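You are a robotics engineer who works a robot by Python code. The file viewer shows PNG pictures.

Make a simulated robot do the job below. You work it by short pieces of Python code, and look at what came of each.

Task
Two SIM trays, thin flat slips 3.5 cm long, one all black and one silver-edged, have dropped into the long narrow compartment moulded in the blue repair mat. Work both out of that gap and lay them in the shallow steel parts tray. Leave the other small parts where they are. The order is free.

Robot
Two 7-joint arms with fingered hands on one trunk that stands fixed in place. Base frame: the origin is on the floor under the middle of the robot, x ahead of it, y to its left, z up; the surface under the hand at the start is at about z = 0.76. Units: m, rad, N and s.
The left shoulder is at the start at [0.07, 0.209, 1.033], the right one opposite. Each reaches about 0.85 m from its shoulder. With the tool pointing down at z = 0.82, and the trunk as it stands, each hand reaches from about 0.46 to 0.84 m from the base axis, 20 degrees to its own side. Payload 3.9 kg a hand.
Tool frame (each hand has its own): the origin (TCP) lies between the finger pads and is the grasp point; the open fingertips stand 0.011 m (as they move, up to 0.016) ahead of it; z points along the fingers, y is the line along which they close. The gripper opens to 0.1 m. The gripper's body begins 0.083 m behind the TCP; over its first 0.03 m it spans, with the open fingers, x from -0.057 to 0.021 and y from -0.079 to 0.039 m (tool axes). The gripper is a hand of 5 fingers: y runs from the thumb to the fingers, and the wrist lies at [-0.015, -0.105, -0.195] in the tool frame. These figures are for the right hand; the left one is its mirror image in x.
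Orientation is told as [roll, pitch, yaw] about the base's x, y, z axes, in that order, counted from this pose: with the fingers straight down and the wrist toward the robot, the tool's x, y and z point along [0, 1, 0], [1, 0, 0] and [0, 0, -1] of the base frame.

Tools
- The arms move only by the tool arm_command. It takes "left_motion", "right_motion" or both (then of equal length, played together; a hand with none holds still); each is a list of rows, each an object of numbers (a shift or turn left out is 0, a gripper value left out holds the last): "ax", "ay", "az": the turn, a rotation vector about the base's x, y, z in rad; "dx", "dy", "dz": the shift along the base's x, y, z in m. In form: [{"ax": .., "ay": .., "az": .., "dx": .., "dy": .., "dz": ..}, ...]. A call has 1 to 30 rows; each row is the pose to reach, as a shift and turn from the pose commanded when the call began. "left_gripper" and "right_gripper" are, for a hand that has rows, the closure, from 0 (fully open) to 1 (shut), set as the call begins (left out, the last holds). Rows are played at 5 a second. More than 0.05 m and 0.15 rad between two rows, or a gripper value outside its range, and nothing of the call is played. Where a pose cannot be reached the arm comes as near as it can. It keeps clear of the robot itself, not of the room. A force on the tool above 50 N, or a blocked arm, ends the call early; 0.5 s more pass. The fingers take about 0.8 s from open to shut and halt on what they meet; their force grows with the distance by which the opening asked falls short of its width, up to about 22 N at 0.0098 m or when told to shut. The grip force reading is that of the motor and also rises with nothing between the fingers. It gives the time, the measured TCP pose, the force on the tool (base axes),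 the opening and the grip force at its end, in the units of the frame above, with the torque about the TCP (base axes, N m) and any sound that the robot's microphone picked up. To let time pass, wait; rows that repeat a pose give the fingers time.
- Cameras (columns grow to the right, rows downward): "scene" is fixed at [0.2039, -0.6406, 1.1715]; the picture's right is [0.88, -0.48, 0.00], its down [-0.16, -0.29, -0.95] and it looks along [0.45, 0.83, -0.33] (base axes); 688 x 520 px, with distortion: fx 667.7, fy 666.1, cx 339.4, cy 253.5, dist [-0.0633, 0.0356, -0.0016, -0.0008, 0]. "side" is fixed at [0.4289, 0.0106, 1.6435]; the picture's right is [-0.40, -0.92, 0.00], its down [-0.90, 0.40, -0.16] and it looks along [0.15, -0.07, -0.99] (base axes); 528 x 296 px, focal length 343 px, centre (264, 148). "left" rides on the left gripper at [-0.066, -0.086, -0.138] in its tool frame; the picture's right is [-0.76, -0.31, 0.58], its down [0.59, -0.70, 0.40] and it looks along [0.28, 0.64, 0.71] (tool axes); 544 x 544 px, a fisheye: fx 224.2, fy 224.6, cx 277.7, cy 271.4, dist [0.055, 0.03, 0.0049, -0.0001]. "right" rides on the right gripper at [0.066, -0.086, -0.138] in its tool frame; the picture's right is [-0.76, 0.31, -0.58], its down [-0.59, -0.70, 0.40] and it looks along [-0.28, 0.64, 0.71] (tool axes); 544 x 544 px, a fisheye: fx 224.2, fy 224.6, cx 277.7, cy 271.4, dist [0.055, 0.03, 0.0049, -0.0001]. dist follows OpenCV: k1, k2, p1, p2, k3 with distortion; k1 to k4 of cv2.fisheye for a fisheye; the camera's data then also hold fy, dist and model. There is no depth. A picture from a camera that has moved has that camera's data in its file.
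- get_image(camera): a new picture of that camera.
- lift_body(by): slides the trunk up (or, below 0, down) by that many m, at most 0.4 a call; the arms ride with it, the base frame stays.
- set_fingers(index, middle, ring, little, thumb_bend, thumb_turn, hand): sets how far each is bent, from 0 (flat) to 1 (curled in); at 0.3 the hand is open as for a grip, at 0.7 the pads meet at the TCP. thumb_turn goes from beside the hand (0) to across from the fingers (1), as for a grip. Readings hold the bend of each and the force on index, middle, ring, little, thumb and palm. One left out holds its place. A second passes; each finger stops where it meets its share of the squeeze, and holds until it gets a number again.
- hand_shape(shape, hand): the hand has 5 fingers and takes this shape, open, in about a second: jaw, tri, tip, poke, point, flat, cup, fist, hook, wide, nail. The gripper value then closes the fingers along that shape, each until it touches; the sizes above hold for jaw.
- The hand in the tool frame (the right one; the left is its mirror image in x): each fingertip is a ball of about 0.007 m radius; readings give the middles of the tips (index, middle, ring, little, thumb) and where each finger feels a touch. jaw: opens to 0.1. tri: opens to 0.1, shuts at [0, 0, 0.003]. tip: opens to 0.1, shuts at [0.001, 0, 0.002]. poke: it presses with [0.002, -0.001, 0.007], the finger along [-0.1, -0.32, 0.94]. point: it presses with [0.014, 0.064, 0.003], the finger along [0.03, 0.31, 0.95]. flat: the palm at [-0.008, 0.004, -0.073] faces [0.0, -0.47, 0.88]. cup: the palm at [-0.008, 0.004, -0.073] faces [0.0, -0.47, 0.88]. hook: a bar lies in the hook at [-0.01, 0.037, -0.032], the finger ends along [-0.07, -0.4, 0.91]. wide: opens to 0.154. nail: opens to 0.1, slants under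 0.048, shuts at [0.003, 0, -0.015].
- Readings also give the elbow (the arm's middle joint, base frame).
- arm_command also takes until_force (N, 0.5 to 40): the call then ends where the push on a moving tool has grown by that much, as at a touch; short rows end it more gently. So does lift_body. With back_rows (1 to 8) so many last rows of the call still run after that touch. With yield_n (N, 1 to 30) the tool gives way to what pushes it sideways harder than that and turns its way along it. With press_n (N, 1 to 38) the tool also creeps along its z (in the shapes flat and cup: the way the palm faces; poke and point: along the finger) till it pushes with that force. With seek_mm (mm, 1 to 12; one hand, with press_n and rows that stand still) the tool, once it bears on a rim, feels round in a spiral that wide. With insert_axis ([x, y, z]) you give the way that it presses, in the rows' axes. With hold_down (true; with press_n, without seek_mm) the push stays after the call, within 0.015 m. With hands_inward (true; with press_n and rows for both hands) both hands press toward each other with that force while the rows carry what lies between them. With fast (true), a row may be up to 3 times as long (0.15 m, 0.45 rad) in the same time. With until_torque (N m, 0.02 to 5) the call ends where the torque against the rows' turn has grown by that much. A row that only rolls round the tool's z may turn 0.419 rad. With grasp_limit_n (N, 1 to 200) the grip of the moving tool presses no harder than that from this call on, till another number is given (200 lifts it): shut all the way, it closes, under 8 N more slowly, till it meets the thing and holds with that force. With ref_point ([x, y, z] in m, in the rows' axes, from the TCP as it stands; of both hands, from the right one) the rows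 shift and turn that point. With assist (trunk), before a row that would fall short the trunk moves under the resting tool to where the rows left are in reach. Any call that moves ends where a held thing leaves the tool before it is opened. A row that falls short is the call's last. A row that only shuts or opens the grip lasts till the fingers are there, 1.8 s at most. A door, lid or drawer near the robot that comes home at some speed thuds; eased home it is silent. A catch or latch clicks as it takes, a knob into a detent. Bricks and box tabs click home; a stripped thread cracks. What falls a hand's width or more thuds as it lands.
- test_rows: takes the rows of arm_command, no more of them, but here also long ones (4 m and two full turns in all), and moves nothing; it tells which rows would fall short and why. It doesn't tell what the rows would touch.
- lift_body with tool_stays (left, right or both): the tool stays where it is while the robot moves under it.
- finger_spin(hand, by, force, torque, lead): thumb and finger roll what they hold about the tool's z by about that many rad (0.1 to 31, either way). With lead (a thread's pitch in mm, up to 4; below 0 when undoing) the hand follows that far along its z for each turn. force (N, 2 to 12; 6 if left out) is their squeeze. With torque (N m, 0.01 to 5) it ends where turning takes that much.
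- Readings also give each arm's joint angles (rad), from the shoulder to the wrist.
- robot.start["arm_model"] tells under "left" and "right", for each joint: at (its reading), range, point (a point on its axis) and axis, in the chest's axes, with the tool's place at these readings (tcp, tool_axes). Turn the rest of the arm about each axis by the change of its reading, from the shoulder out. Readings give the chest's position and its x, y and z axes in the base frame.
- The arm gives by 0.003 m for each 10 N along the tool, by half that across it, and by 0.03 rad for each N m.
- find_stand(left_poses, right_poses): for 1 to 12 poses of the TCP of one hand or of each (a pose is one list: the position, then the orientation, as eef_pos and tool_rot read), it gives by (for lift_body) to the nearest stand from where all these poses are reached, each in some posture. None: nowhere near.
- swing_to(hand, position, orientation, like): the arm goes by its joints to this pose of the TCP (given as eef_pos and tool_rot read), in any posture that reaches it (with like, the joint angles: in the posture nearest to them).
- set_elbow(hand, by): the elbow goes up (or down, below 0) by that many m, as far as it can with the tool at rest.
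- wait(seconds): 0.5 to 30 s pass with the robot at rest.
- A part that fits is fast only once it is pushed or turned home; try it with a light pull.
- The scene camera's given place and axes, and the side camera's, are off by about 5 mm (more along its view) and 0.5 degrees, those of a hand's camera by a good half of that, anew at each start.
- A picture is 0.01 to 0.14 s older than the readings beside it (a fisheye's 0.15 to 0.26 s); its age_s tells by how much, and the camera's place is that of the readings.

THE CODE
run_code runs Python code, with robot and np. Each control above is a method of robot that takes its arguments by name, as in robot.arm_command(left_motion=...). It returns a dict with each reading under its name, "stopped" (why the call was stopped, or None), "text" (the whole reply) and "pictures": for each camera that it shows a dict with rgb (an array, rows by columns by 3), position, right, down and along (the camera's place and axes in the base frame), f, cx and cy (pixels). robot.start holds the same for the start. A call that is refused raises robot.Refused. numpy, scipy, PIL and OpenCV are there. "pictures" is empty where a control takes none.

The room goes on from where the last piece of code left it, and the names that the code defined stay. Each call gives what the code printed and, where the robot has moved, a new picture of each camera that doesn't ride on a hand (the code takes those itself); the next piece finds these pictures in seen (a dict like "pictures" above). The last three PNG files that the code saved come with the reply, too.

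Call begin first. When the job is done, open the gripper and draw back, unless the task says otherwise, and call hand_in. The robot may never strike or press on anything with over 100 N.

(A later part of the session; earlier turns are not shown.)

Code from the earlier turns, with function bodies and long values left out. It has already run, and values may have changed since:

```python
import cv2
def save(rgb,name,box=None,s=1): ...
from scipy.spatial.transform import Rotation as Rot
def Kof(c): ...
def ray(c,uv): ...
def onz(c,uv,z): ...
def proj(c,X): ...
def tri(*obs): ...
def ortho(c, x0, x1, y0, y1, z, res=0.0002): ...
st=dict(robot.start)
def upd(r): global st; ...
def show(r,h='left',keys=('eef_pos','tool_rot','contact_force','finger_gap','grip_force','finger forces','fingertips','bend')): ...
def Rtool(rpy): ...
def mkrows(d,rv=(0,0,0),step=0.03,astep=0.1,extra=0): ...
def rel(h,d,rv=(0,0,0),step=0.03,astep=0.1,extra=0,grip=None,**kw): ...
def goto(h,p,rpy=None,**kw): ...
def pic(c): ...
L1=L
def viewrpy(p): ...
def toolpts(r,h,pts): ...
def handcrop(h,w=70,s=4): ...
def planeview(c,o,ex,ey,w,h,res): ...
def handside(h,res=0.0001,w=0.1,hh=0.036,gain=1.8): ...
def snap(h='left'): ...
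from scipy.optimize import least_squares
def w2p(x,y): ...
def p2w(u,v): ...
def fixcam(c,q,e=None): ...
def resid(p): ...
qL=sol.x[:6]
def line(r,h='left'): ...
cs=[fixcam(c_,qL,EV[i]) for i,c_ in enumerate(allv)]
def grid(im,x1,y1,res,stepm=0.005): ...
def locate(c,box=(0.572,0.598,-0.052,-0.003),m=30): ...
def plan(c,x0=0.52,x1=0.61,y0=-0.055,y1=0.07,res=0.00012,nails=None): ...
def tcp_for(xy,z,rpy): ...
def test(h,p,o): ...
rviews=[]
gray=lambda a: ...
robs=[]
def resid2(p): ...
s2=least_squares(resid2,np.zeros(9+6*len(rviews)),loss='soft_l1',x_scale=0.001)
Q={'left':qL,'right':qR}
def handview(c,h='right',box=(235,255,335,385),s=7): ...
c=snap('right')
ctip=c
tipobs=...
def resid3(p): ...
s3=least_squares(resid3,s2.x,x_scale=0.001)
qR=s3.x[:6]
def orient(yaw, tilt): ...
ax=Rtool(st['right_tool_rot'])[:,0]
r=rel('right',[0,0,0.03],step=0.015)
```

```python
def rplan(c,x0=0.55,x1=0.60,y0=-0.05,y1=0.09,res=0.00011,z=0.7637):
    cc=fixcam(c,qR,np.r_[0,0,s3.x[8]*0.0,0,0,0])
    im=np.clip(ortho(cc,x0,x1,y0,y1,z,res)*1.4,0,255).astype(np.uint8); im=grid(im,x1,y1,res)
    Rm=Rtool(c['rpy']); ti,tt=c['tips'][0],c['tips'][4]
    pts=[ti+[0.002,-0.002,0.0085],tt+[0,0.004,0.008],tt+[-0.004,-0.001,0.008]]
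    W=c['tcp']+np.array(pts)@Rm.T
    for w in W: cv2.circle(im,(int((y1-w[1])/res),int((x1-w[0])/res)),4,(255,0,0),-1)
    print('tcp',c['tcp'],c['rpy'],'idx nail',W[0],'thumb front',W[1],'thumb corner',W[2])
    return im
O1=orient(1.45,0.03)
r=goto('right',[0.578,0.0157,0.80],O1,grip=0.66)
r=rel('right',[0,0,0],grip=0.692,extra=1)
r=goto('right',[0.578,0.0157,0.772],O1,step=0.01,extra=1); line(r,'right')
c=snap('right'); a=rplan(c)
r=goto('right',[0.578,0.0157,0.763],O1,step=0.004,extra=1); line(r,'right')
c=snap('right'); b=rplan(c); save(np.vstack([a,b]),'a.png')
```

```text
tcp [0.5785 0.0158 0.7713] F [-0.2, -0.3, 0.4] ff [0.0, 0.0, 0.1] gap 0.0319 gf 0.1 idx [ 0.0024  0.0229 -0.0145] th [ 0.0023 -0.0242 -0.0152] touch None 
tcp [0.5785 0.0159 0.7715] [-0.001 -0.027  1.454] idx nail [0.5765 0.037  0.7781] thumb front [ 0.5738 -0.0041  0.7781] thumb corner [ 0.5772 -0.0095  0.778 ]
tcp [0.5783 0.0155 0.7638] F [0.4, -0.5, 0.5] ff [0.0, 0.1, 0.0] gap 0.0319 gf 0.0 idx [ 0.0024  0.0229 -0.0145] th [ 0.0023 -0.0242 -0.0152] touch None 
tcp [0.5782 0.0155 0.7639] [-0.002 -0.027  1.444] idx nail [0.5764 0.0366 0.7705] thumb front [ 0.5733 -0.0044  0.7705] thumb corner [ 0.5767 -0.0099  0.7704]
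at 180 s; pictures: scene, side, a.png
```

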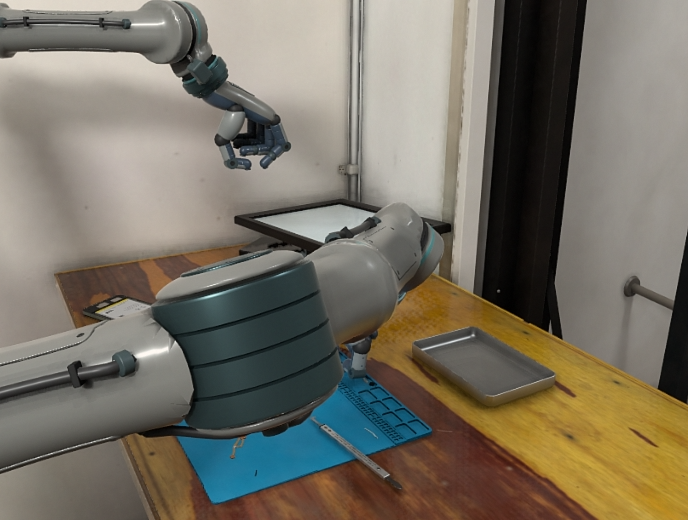

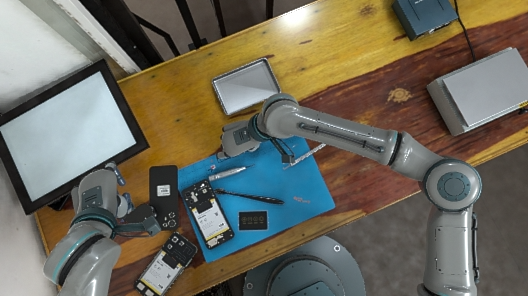

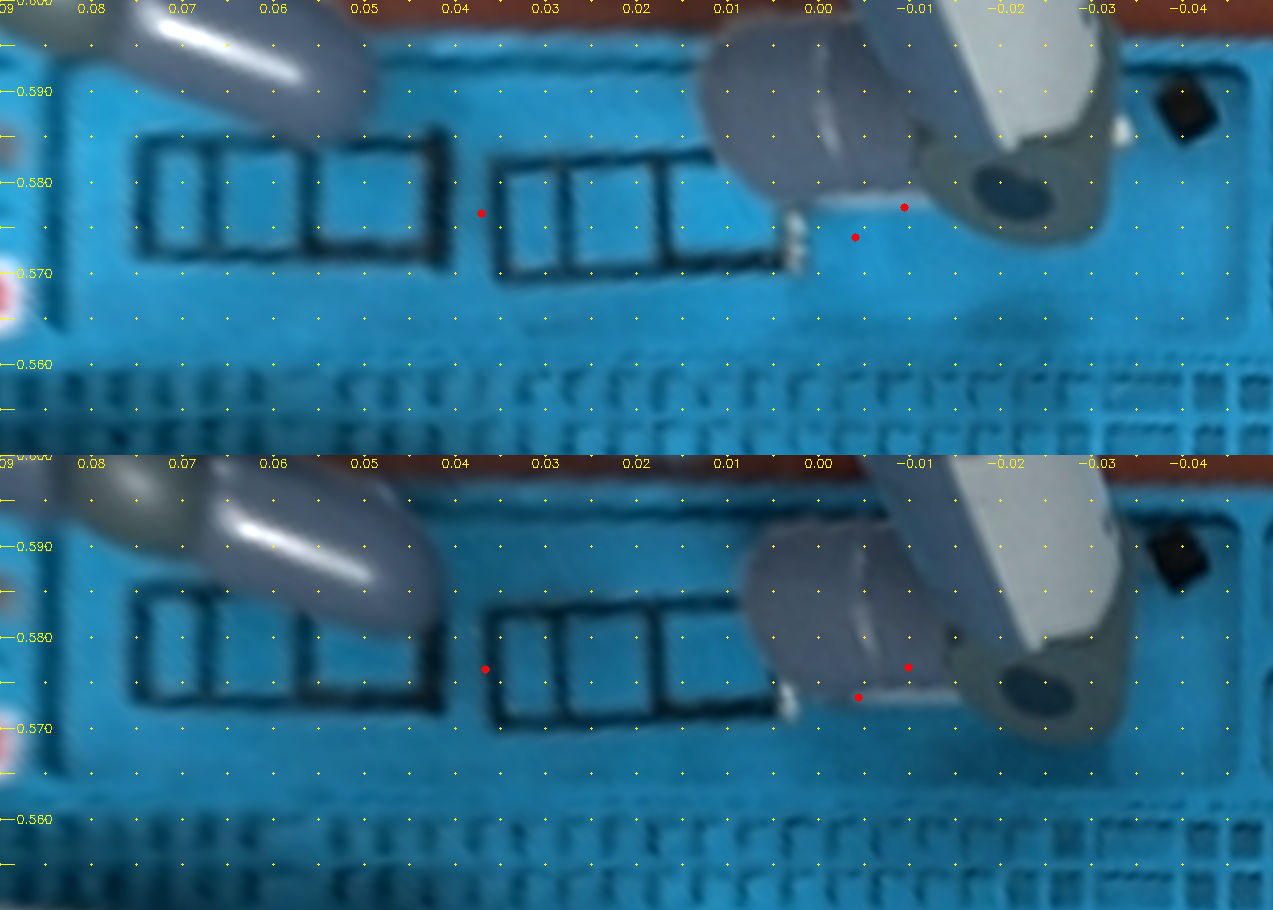

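```python
r=rel('right',[0,0.0018,-0.004],step=0.003,extra=2); line(r,'right')
c=snap('right'); a=rplan(c)
for i in range(12):
    r=rel('right',[0,0,-0.0007],extra=2); line(r,'right')
    if sum(r['right_finger forces'])>2.5 or r['right_mean force'][2]>2.5: break
c=snap('right'); b=rplan(c); save(np.vstack([a,b]),'a.png')
```

```text
tcp [0.5768 0.0172 0.7588] F [0.03, 0.15, 0.26] ff [0.0, 0.0, 0.1] gap 0.0319 gf 0.0 idx [ 0.0024  0.0229 -0.0145] th [ 0.0023 -0.0242 -0.0152] touch None 
tcp [0.5768 0.0172 0.7588] [-0.002 -0.027  1.444] idx nail [0.575  0.0383 0.7654] thumb front [ 0.5719 -0.0027  0.7654] thumb corner [ 0.5753 -0.0082  0.7653]
tcp [0.5769 0.0167 0.7589] F [-0.24, 0.23, 0.0] ff [0.0, 0.0, 0.1] gap 0.0319 gf 0.0 idx [ 0.0024  0.0229 -0.0145] th [ 0.0023 -0.0242 -0.0152] touch None 
tcp [0.5768 0.0167 0.759 ] F [0.11, 0.33, 0.13] ff [0.0, 0.1, 0.1] gap 0.0319 gf 0.1 idx [ 0.0024  0.0229 -0.0145] th [ 0.0023 -0.0242 -0.0152] touch None 
tcp [0.5776 0.018  0.7569] F [-0.25, -0.51, 0.09] ff [0.0, 0.0, 0.0] gap 0.0319 gf 0.1 idx [ 0.0024  0.0229 -0.0145] th [ 0.0023 -0.0242 -0.0152] touch None 
tcp [0.577  0.0161 0.7559] F [-0.06, -0.39, 0.6] ff [1.0, 0.0, 0.0] gap 0.0318 gf 0.1 idx [ 0.0024  0.0229 -0.0145] th [ 0.0023 -0.0242 -0.0152] touch [[0.0048, 0.0249, -0.0071], None, None, None, None] 
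tcp [0.5768 0.016  0.7555] F [-0.04, -0.39, 0.84] ff [1.4, 0.0, 0.0] gap 0.0308 gf 0.0 idx [ 0.0014  0.022  -0.0141] th [ 0.0023 -0.0242 -0.0152] touch [[0.004, 0.0247, -0.0069], None, None, None, None] 
tcp [0.5773 0.0164 0.7564] F [-0.17, -0.23, 1.73] ff [2.3, 0.1, 0.0] gap 0.0312 gf 0.0 idx [ 0.0014  0.022  -0.0141] th [ 0.0023 -0.0242 -0.0152] touch [[0.0039, 0.0255, -0.0079], None, None, None, None] 
tcp [0.5781 0.0156 0.7568] F [0.1, -0.69, 3.39] ff [3.9, 0.0, 0.1] gap 0.0309 gf 0.1 idx [ 0.0014  0.022  -0.0141] th [ 0.0023 -0.0242 -0.0152] touch [[0.005, 0.0245, -0.0065], None, None, None, None] 
tcp [0.578  0.0155 0.7568] [-0.003 -0.033  1.447] idx nail [0.5771 0.0356 0.763 ] thumb front [ 0.5732 -0.0045  0.7633] thumb corner [ 0.5765 -0.0099  0.7632]
at 186 s; pictures: scene, side, a.png
```

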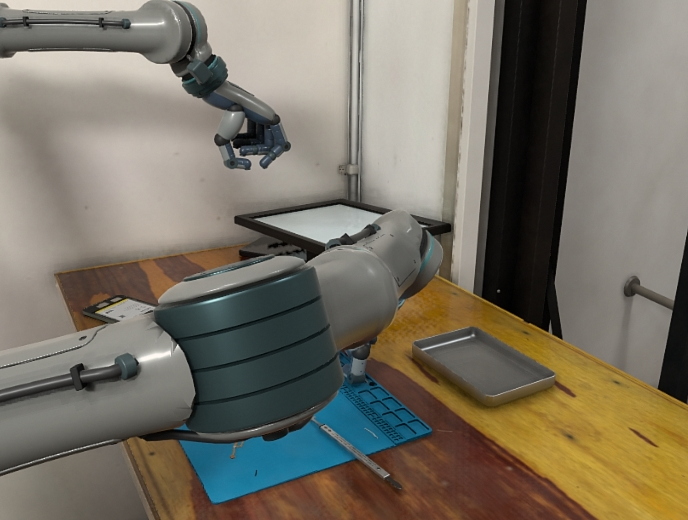

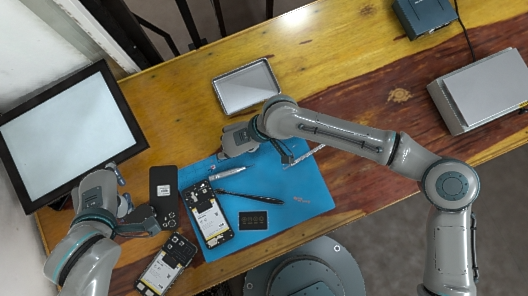

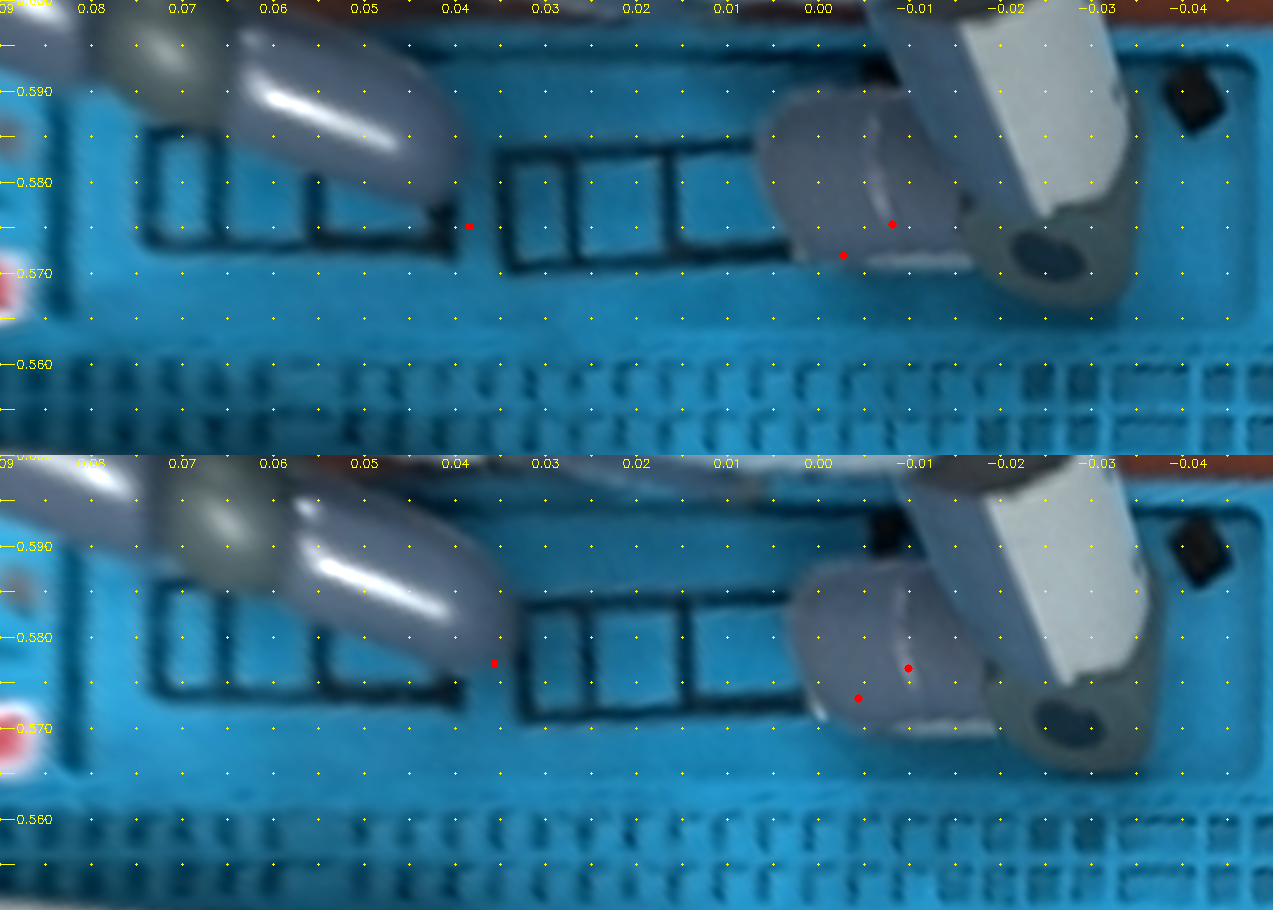

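```python
r=rel('right',[0,0,0],extra=5,grip=1.0,press_n=3,grasp_limit_n=5); line(r,'right')
c=snap('right'); b=rplan(c); save(b,'a.png'); line(st,'right')
```

```text
tcp [0.5777 0.0179 0.7555] F [0.74, 0.82, 3.19] ff [5.5, 0.1, 3.5] gap 0.0268 gf 5.3 idx [ 0.0028  0.0204 -0.0141] th [ 0.0026 -0.02   -0.0155] touch [[-0.0009, 0.0186, -0.0074], None, None, None, [-0.0008, -0.0159, -0.0073]] 
tcp [0.5777 0.0179 0.7555] [-0.001 -0.031  1.444] idx nail [0.5752 0.0366 0.7617] thumb front [0.5731 0.0021 0.7625] thumb corner [ 0.5764 -0.0033  0.7623]
tcp [0.5777 0.0179 0.7555] F [0.61, 0.57, 3.7] ff [5.6, 0.0, 3.7] gap 0.0268 gf 5.1 idx [ 0.0028  0.0204 -0.0141] th [ 0.0026 -0.02   -0.0155] touch [[-0.0012, 0.019, -0.0071], None, None, None, [-0.0006, -0.0147, -0.0078]]
at 189 s; pictures: scene, side, a.png
```

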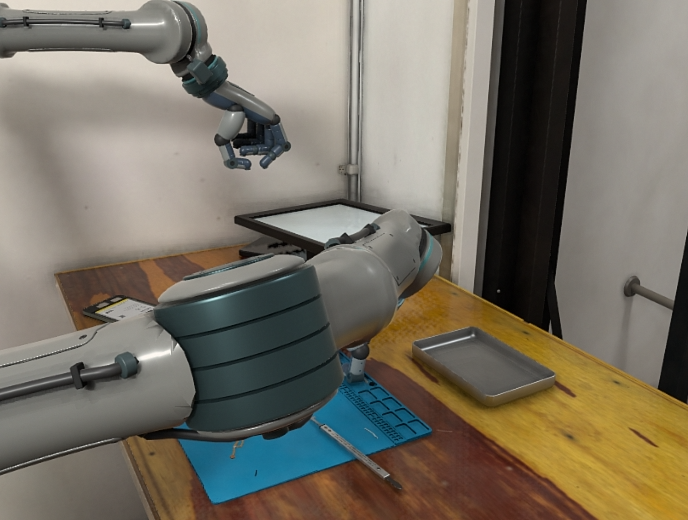

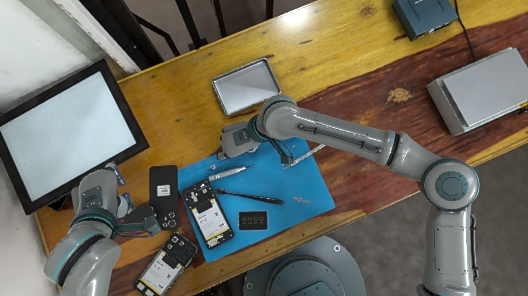

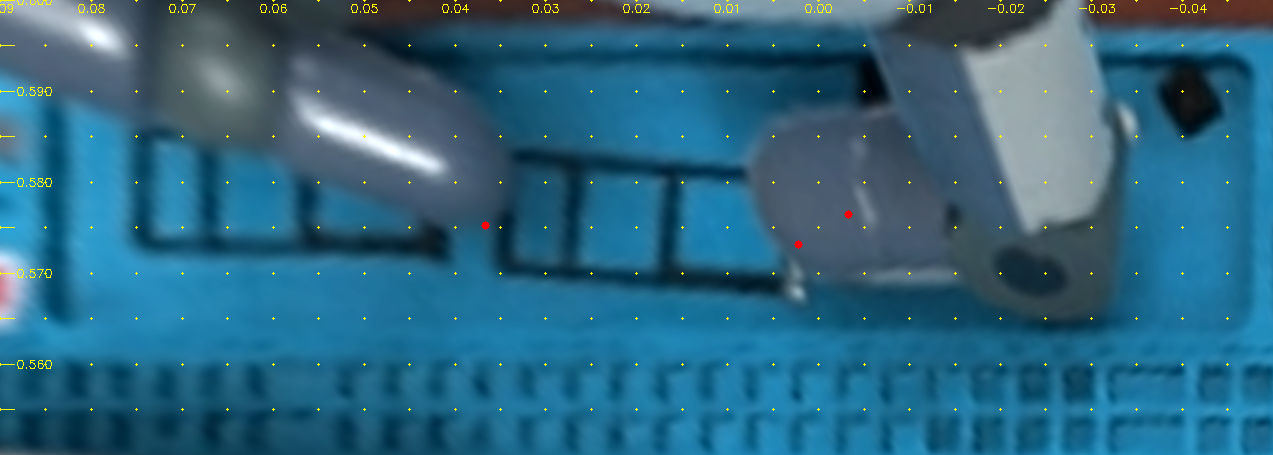

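```python
r=rel('right',[0,0,0.006],step=0.002,extra=1); line(r,'right')
if not r['stopped']:
    r=rel('right',[0,0,0.018],step=0.006,extra=1); line(r,'right')
c=snap('right'); save(c['rgb'],'a.png',(190,230,340,400),6); line(st,'right')
```

```text
tcp [0.5775 0.0173 0.759 ] F [0.2, 0.1, -0.9] ff [0.0, 0.0, 0.0] gap 0.0112 gf 0.0 idx [ 0.004   0.0115 -0.0144] th [ 0.0035 -0.0137 -0.015 ] touch None stopped in row 4 (right hand): the held thing left the tool; the commanded pose is now the measured one
tcp [0.5774 0.0174 0.7591] F [0.56, -0.27, -0.04] ff [0.0, 0.0, 0.0] gap 0.0 gf 3.7 idx [ 0.0046  0.0055 -0.0171] th [ 0.0027 -0.0083 -0.0153] touch None
at 190 s; pictures: scene, side, a.png
```

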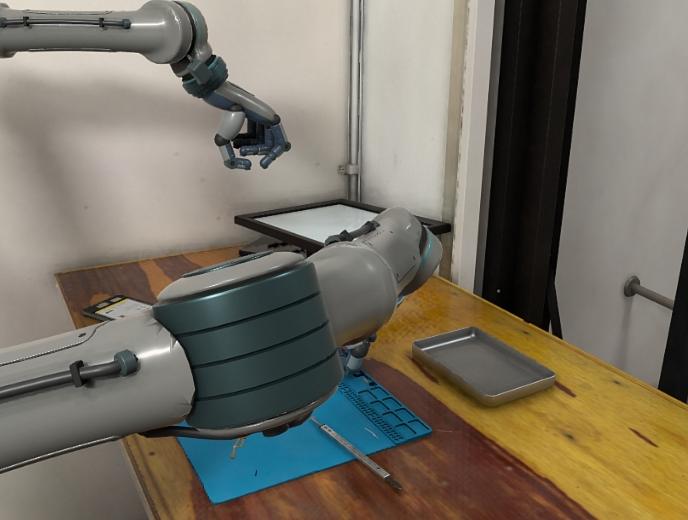

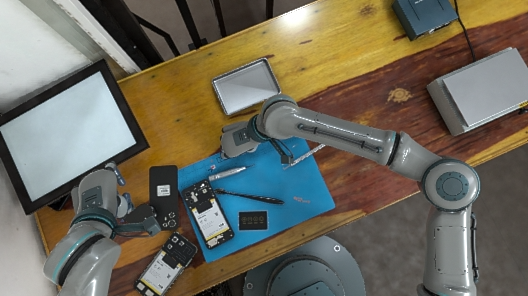

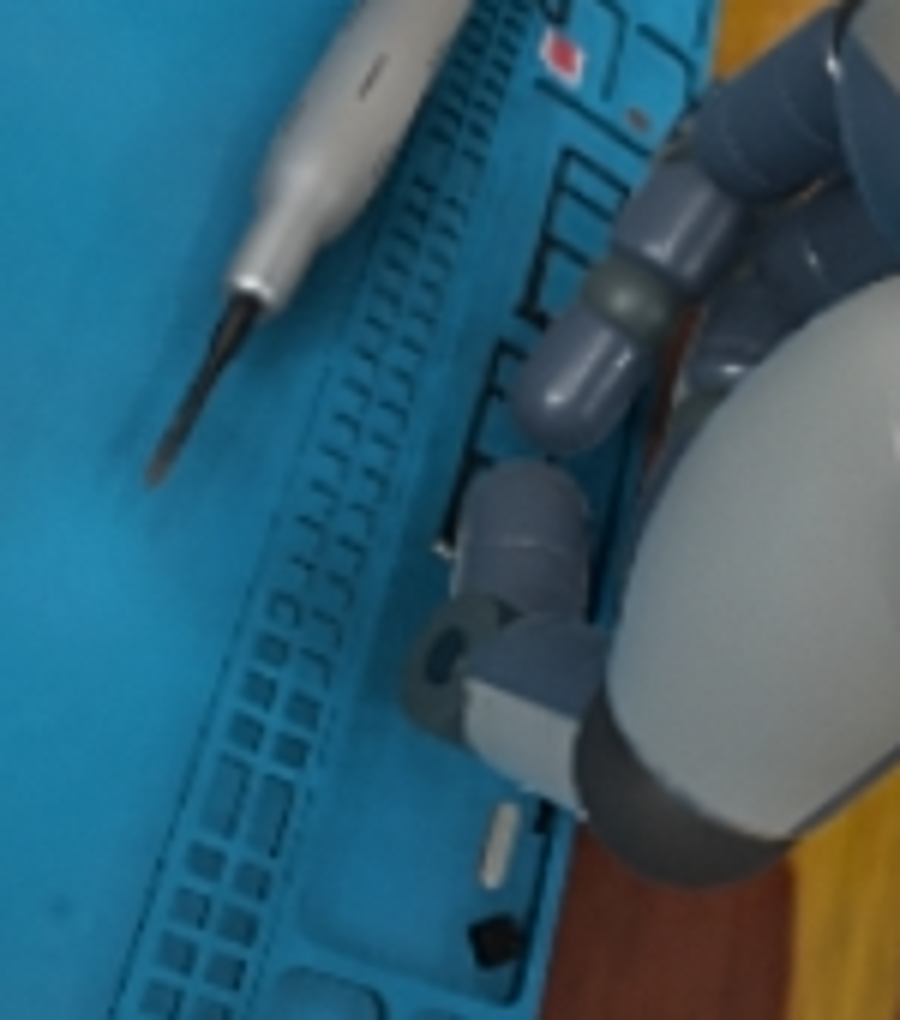

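```python
r=rel('right',[0,0,0.02],step=0.008)
r=rel('right',[0,0,0.02],grip=0.71,extra=1)
c=snap('right'); save(rplan(c),'a.png')
def orient(yaw,tilt,roll=0):  # tilt>0 raises the index side; roll>0 lowers the right hand's little-finger side
    return (Rot.from_euler('z',yaw)*Rot.from_euler('y',-tilt)*Rot.from_euler('x',roll)).as_euler('xyz')
def feel(h,lim=3.5,n=25,dz=0.0007,quiet=True):
    for i in range(n):
        r=rel(h,[0,0,-dz],extra=2)
        if not quiet or max(r[h+'_finger forces'])>0.35: line(r,h)
        if sum(r[h+'_finger forces'])>lim or r[h+'_mean force'][2]>lim or r['stopped']: break
    return r
O2=orient(1.45,0.0,0.24); print(O2,Rtool(O2))
print(test('right',[0.578,0.016,0.756],O2),test('right',[0.578,0.056,0.756],O2))
r=goto('right',[0.48,-0.004,0.80],O2)
r=goto('right',[0.48,-0.004,0.761],O2,step=0.01,extra=1); line(r,'right'); print(r['right_tool_rot'])
r=feel('right',5)
r=rel('right',[0,0,0.006],extra=1)
```

```text
tcp [0.5778 0.0172 0.7985] [-0.001 -0.029  1.444] idx nail [0.5767 0.0364 0.8045] thumb front [ 0.5728 -0.0019  0.8049] thumb corner [ 0.5762 -0.0074  0.8048]
[0.24 0.   1.45] [[-0.9643  0.1205 -0.236 ]
 [ 0.117   0.9927  0.0286]
 [ 0.2377 -0.     -0.9713]]
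every row is in reach every row is in reach
tcp [ 0.4813 -0.0047  0.7598] F [-0.2, 0.4, -0.4] ff [0.0, 0.1, 0.1] gap 0.0292 gf 0.0 idx [ 0.0015  0.0211 -0.014 ] th [ 0.0025 -0.0234 -0.015 ] touch None 
[0.237, 0.003, 1.453]
tcp [ 0.4803 -0.004   0.7555] F [0.07, 0.28, 0.66] ff [0.8, 0.0, 0.1] gap 0.0293 gf 0.0 idx [ 0.0015  0.0211 -0.014 ] th [ 0.0025 -0.0234 -0.015 ] touch [[-0.0031, 0.0198, -0.0068], None, None, None, None] 
tcp [ 0.4808 -0.0043  0.7556] F [-0.84, 0.31, 2.68] ff [2.9, 0.1, 0.0] gap 0.0292 gf 0.1 idx [ 0.0026  0.0213 -0.0138] th [ 0.0025 -0.0234 -0.015 ] touch [[-0.0017, 0.0199, -0.0067], None, None, None, None] 
tcp [ 0.4804 -0.0039  0.7556] F [-0.39, -0.07, 3.7] ff [3.9, 0.0, 0.0] gap 0.0287 gf 0.1 idx [ 0.002   0.0216 -0.0142] th [ 0.0025 -0.0234 -0.015 ] touch [[-0.0035, 0.0203, -0.0075], None, None, None, None] 
tcp [ 0.4804 -0.004   0.7556] F [-0.99, -0.03, 4.01] ff [3.8, 0.0, 0.0] gap 0.0293 gf 0.0 idx [ 0.002   0.0216 -0.0142] th [ 0.0025 -0.0234 -0.015 ] touch [[-0.0033, 0.0198, -0.0076], None, None, None, None] 
tcp [ 0.4803 -0.004   0.7552] F [-0.37, -0.84, 5.26] ff [5.2, 0.1, 0.0] gap 0.0298 gf 0.1 idx [ 0.002   0.0216 -0.0142] th [ 0.0025 -0.0234 -0.015 ] touch [[-0.0029, 0.0199, -0.0068], None, None, None, None]
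at 204 s; pictures: scene, side, a.png
```

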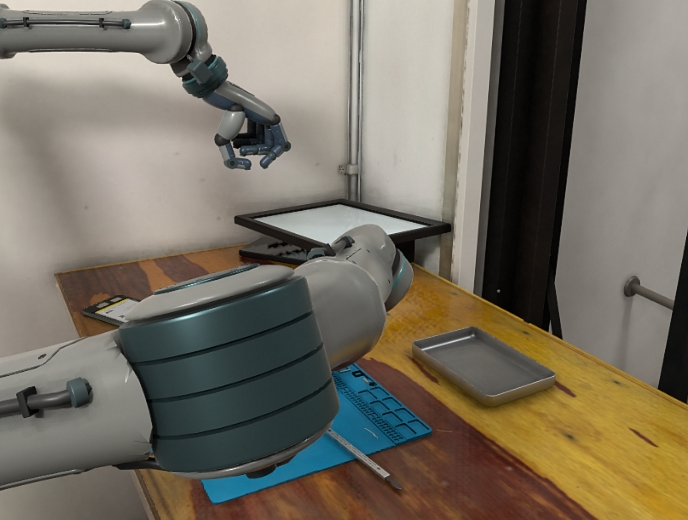

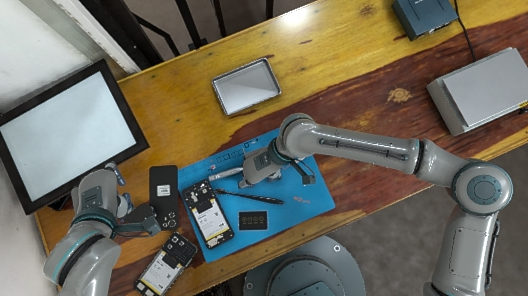

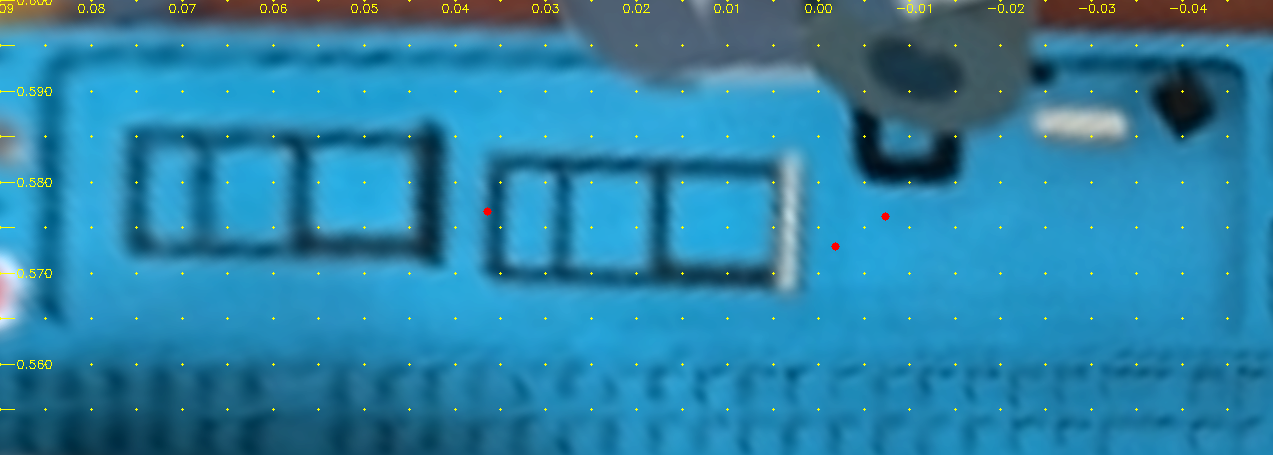

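```python
def nailpts(c):
    ti,tt=np.array(c['tips'][0]),np.array(c['tips'][4])
    return np.array([ti+[-0.005,-0.0016,0.007],ti+[0.003,-0.0005,0.0085],tt+[-0.0033,0.0047,0.008],tt+[0.0045,0.003,0.007]])
def rplan(c,x0=0.55,x1=0.60,y0=-0.05,y1=0.09,res=0.00011,z=0.7637):
    cc=fixcam(c,qR)
    im=np.clip(ortho(cc,x0,x1,y0,y1,z,res)*1.4,0,255).astype(np.uint8); im=grid(im,x1,y1,res)
    W=c['tcp']+nailpts(c)@Rtool(c['rpy']).T
    px=[(int((y1-w[1])/res),int((x1-w[0])/res)) for w in W]
    for i in (0,2): cv2.circle(im,px[i],4,(255,0,0),-1); cv2.line(im,px[i],px[i+1],(255,0,0),1)
    print('tcp',c['tcp'],c['rpy'],'idx corner',W[0],'thumb corner',W[2])
    return im
O2=orient(1.52,0.008,0.20)
r=rel('right',[0,0,0.035],step=0.015,grip=0.66)
r=rel('right',[0,0,0],grip=0.695,extra=1)
T=np.array([0.578,0.038,0.762])-Rtool(O2)@[-0.003,0.0213,-0.007]; print(T)
r=goto('right',T+[0,0,0.04],O2)
r=goto('right',T+[0,0,0.015],O2,step=0.01,extra=1)
r=goto('right',T+[0,0,0.006],O2,step=0.004,extra=1); line(r,'right')
c=snap('right'); save(rplan(c),'a.png')
```

```text
[0.5726 0.017  0.7556]
tcp [0.5742 0.0184 0.7616] F [-0.7, -0.3, 0.1] ff [0.0, 0.1, 0.0] gap 0.0321 gf 0.1 idx [ 0.0022  0.0229 -0.0143] th [ 0.0028 -0.023  -0.0153] touch None 
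tcp [0.5742 0.0185 0.7618] [ 0.199 -0.009  1.525] idx corner [0.5794 0.0395 0.7686] thumb corner [0.5753 0.0001 0.7687]
at 210 s; pictures: scene, side, a.png
```

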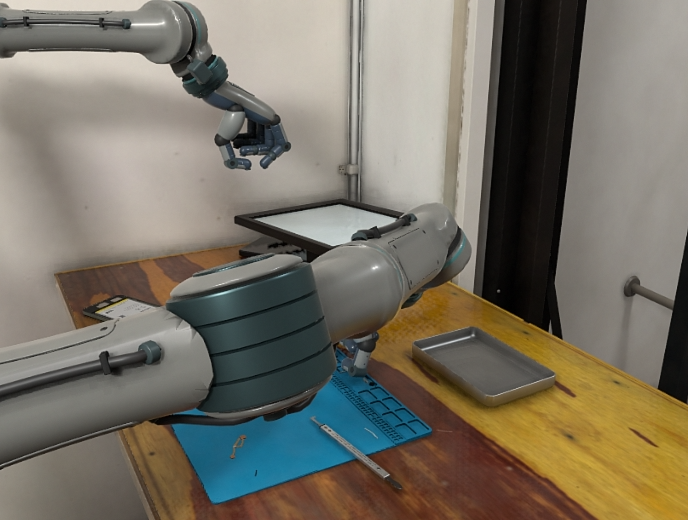

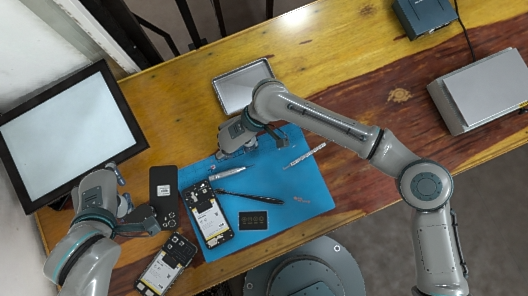

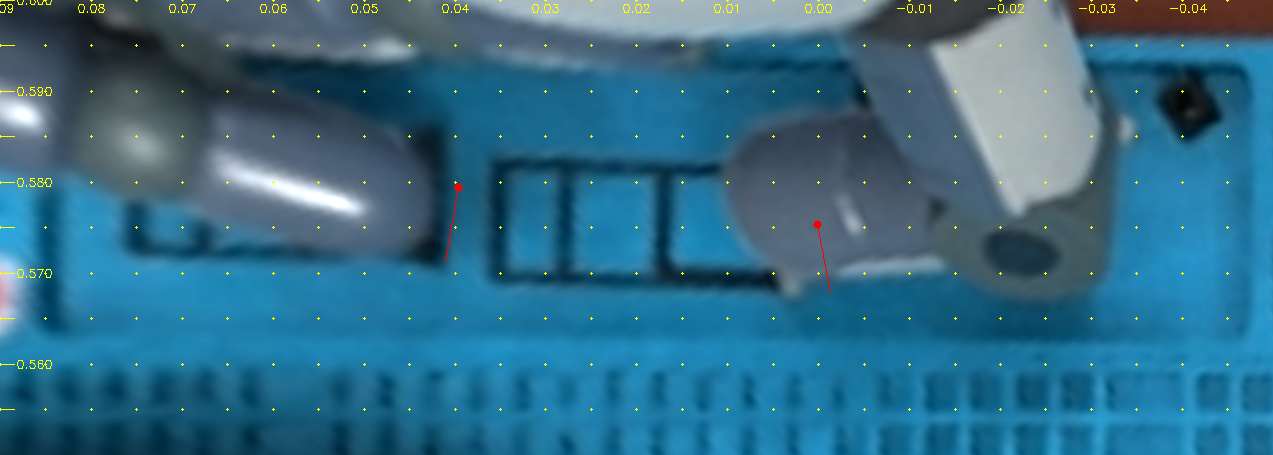

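```python
r=rel('right',[-0.001,-0.0015,-0.003],step=0.003,extra=2); line(r,'right')
r=feel('right',3)
c=snap('right'); save(rplan(c),'a.png')
```

```text
tcp [0.5717 0.0162 0.7591] F [0.19, -0.34, 0.17] ff [0.0, 0.1, 0.0] gap 0.0321 gf 0.0 idx [ 0.0022  0.0229 -0.0143] th [ 0.0028 -0.023  -0.0153] touch None 
tcp [0.5734 0.0171 0.7563] F [-0.1, -0.23, 0.83] ff [1.4, 0.1, 0.0] gap 0.032 gf 0.1 idx [ 0.0012  0.022  -0.0142] th [ 0.0028 -0.023  -0.0153] touch [[0.0002, 0.0247, -0.0082], None, None, None, None] 
tcp [0.5732 0.0173 0.7565] F [-0.37, 0.15, 1.62] ff [2.1, 0.0, 0.0] gap 0.0307 gf 0.0 idx [ 0.0012  0.022  -0.0142] th [ 0.0028 -0.023  -0.0153] touch [[-0.0004, 0.0238, -0.0083], None, None, None, None] 
tcp [0.5733 0.0174 0.7564] F [0.12, -0.45, 3.73] ff [4.0, 0.0, 0.0] gap 0.0307 gf 0.0 idx [ 0.0012  0.022  -0.0142] th [ 0.0028 -0.023  -0.0153] touch [[-0.0009, 0.0231, -0.0073], None, None, None, None] 
tcp [0.5732 0.0174 0.7564] [ 0.193 -0.011  1.526] idx corner [0.5792 0.0375 0.763 ] thumb corner [ 0.5743 -0.001   0.7633]
at 217 s; pictures: scene, side, a.png
```

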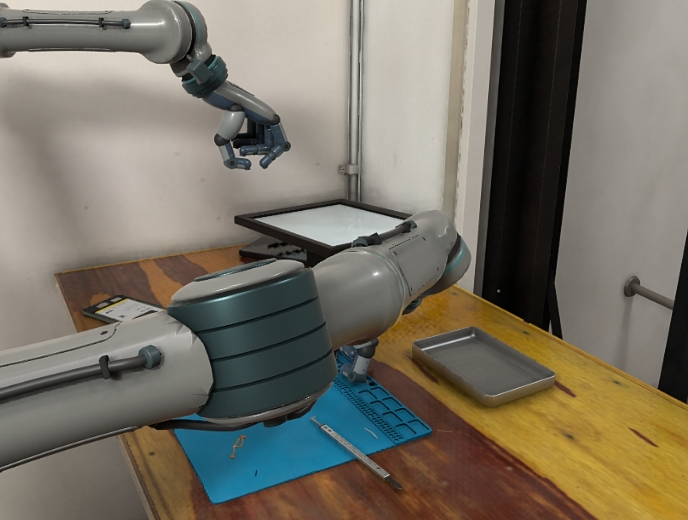

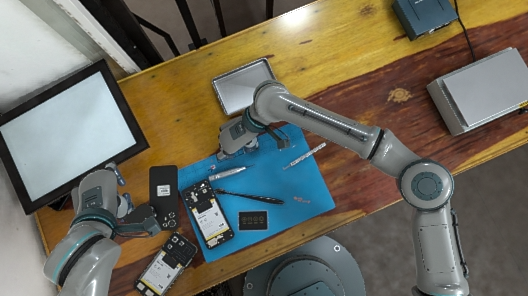

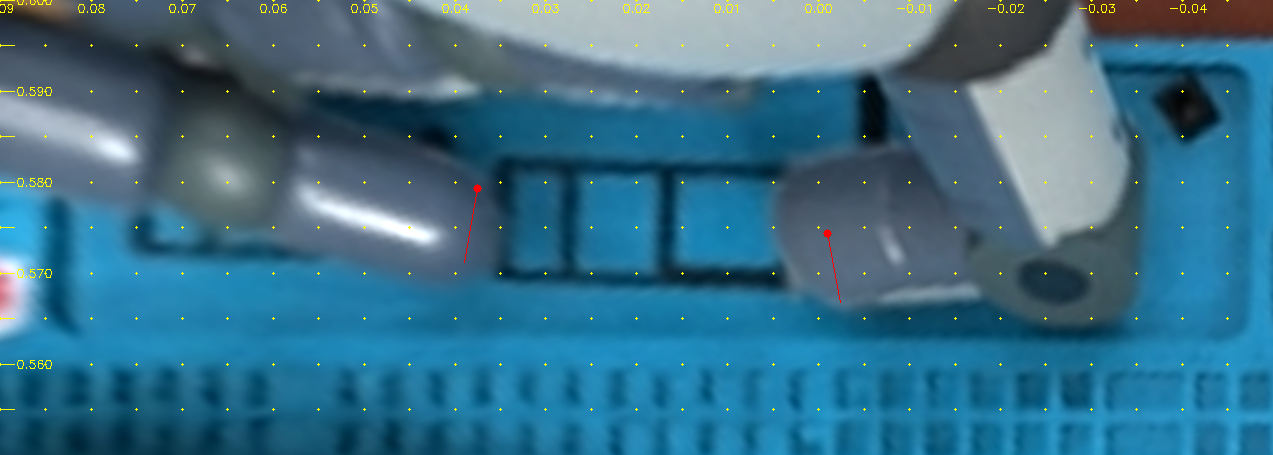

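```python
r=rel('right',[0,-0.0012,0],step=0.0005,extra=4,press_n=3.5); line(r,'right')
r=rel('right',[0,0,0],extra=5,grip=1.0,press_n=3,grasp_limit_n=4); line(r,'right')
c=snap('right'); save(rplan(c),'a.png'); line(st,'right')
```

```text
tcp [0.5718 0.0149 0.7553] F [-0.59, 0.2, 3.88] ff [2.6, 0.0, 0.0] gap 0.0316 gf 0.0 idx [ 0.0021  0.0229 -0.0144] th [ 0.0028 -0.023  -0.0153] touch [[-0.0019, 0.0232, -0.0065], None, None, None, None] 
tcp [0.5719 0.015  0.7548] F [-0.25, 0.65, 2.78] ff [5.4, 0.1, 3.5] gap 0.0277 gf 4.1 idx [ 0.0018  0.021  -0.014 ] th [ 0.0024 -0.0219 -0.0155] touch [[-0.0031, 0.0195, -0.0071], None, None, None, [-0.001, -0.0151, -0.0078]] 
tcp [0.5719 0.015  0.7548] [ 0.198 -0.01   1.523] idx corner [0.5773 0.0341 0.7612] thumb corner [ 0.5734 -0.0024  0.7618]
tcp [0.5719 0.015  0.7548] F [0.43, 0.19, 2.86] ff [5.6, 0.0, 3.8] gap 0.0277 gf 4.4 idx [ 0.0018  0.021  -0.014 ] th [ 0.0024 -0.0219 -0.0155] touch [[-0.003, 0.0198, -0.0071], None, None, None, [-0.0006, -0.0156, -0.0067]]
at 221 s; pictures: scene, side, a.png
```

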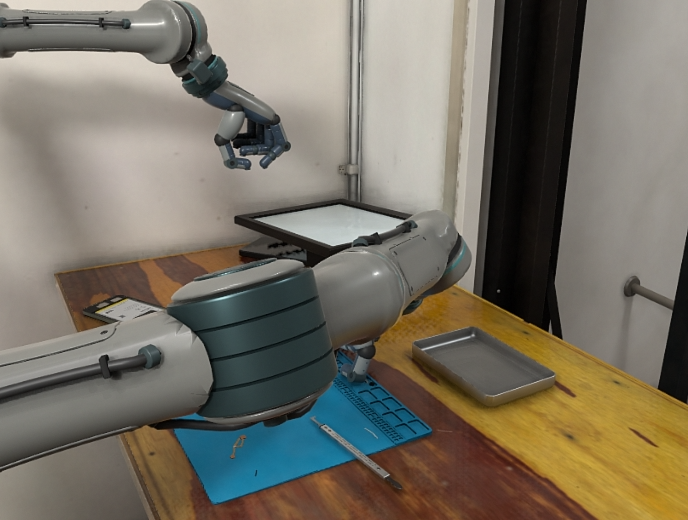

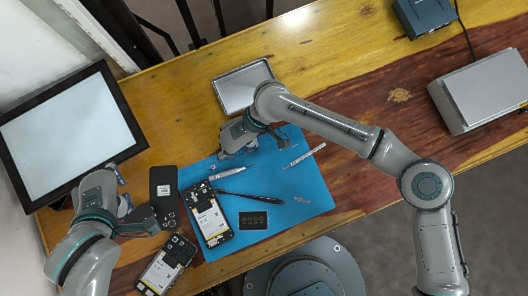

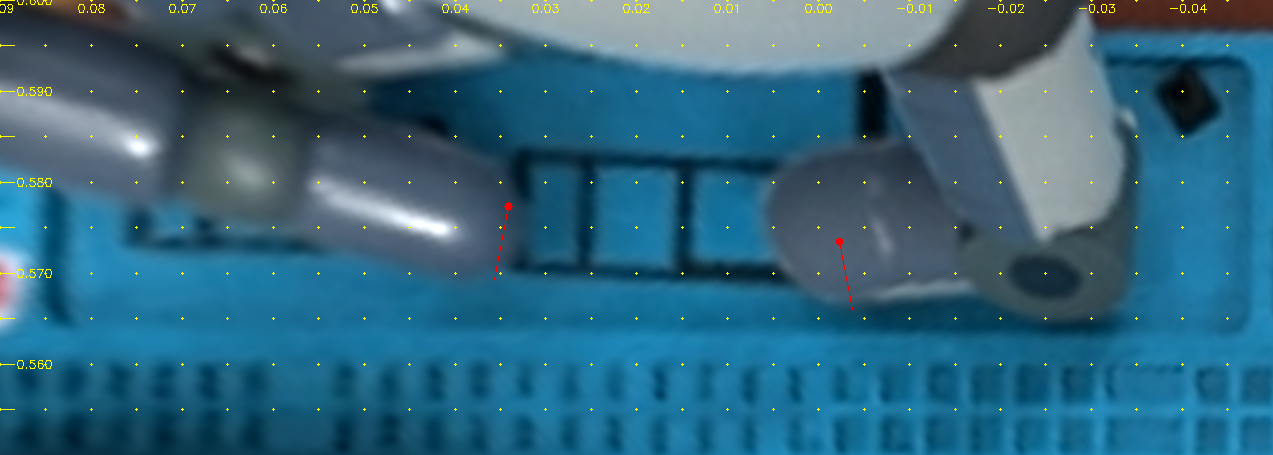

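```python
r=rel('right',[0,0,0.008],step=0.008,extra=2); line(r,'right')
c=snap('right'); save(c['rgb'],'a.png',(190,230,340,400),6); line(st,'right')
```

```text
tcp [0.5717 0.0153 0.7621] F [-0.25, 0.1, 0.31] ff [3.0, 0.0, 3.0] gap 0.0274 gf 3.9 idx [ 0.0018  0.021  -0.014 ] th [ 0.0024 -0.0219 -0.0155] touch [[-0.0024, 0.0188, -0.0073], None, None, None, [-0.0009, -0.0148, -0.0073]] 
tcp [0.5718 0.0153 0.7621] F [0.33, 0.03, 0.14] ff [3.1, 0.1, 3.0] gap 0.0274 gf 3.7 idx [ 0.0018  0.021  -0.014 ] th [ 0.0024 -0.0219 -0.0155] touch [[-0.0027, 0.0188, -0.0068], None, None, None, [-0.0013, -0.0146, -0.0078]]
at 222 s; pictures: scene, side, a.png
```

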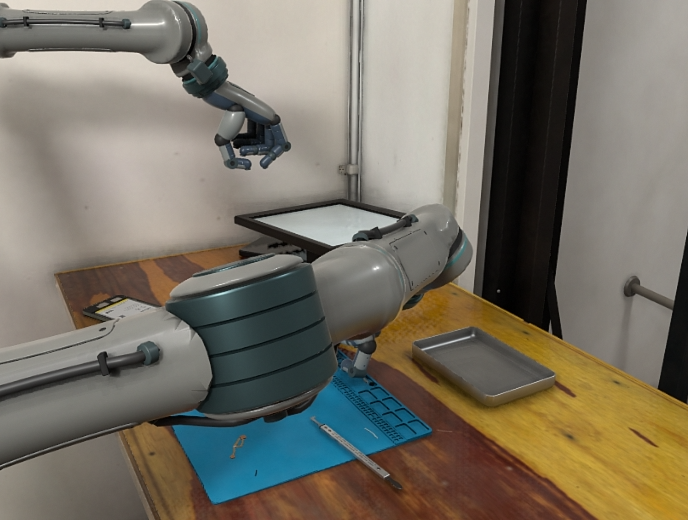

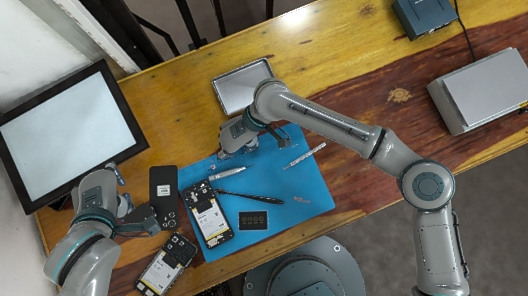

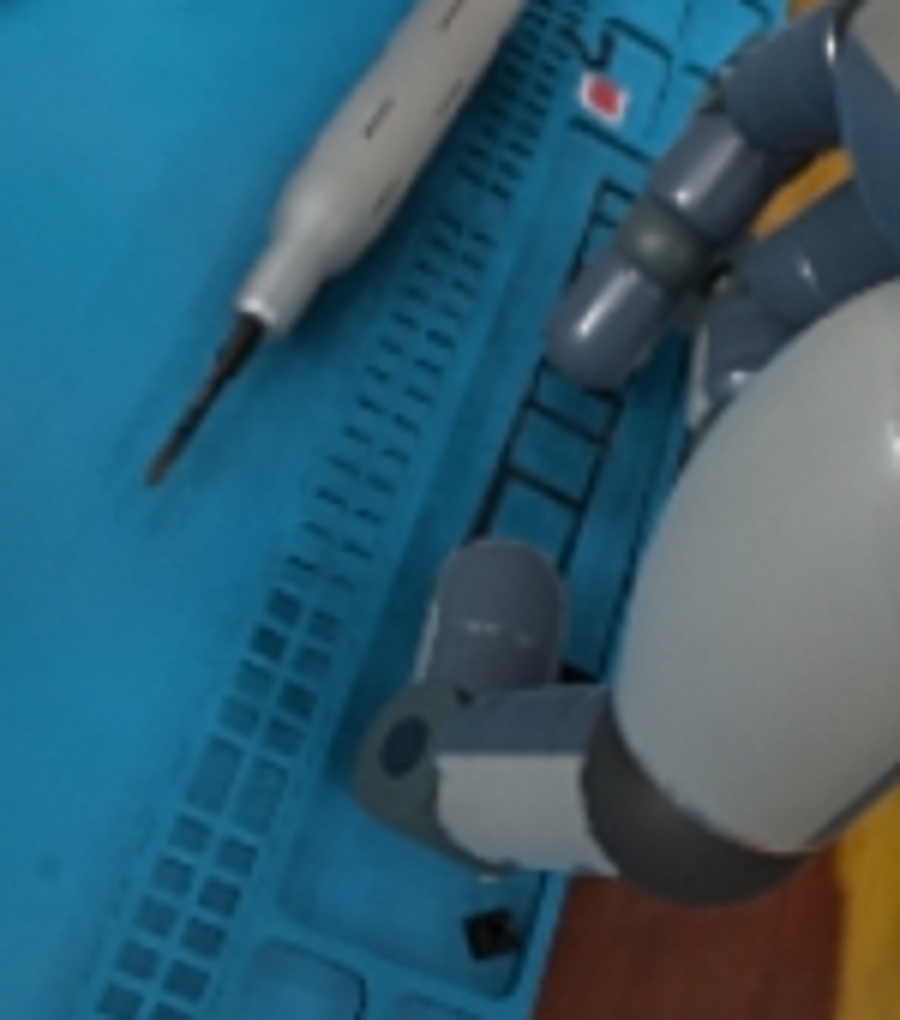

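```python
c1=fixcam(L1,qL); c2=fixcam(rviews[0],qR); 
ims=[]
for z in (0.775,0.780):
    ims.append(np.hstack([grid(ortho(cc_,0.65,0.81,-0.18,0.03,z,0.0004),0.81,0.03,0.0004,0.01) for cc_ in (c1,cs[6],c2)]))
save(np.vstack(ims),'a.png')
for yaw in (1.52,1.3,1.1,0.9,0.7):
    for roll in (0.2,0.0):
        print(yaw,roll,test('right',[0.72,-0.06,0.76],orient(yaw,0.008,roll))[:110])
```

```text
1.52 0.2 right hand would fall short: row 4, 5, 6 (row 4: the arm is stretched; short by 0.028 m and 0.0 rad; no clear 
1.52 0.0 right hand would fall short: row 5, 6 (row 5: the arm is stretched; short by 0.026 m and 0.035 rad; no clear p
1.3 0.2 right hand would fall short: row 4, 5, 6 (row 4: the arm is stretched; short by 0.009 m and 0.017 rad; no clea
1.3 0.0 right hand would fall short: row 6 (row 6: the arm is stretched; short by 0.019 m and 0.035 rad; no clear post
1.1 0.2 right hand would fall short: row 5, 6 (row 5: the arm is stretched; short by 0.011 m and 0.017 rad; no clear p
1.1 0.0 every row is in reach
0.9 0.2 every row is in reach
0.9 0.0 every row is in reach
0.7 0.2 every row is in reach
0.7 0.0 every row is in reach
at 222 s; pictures: scene, side, a.png
```

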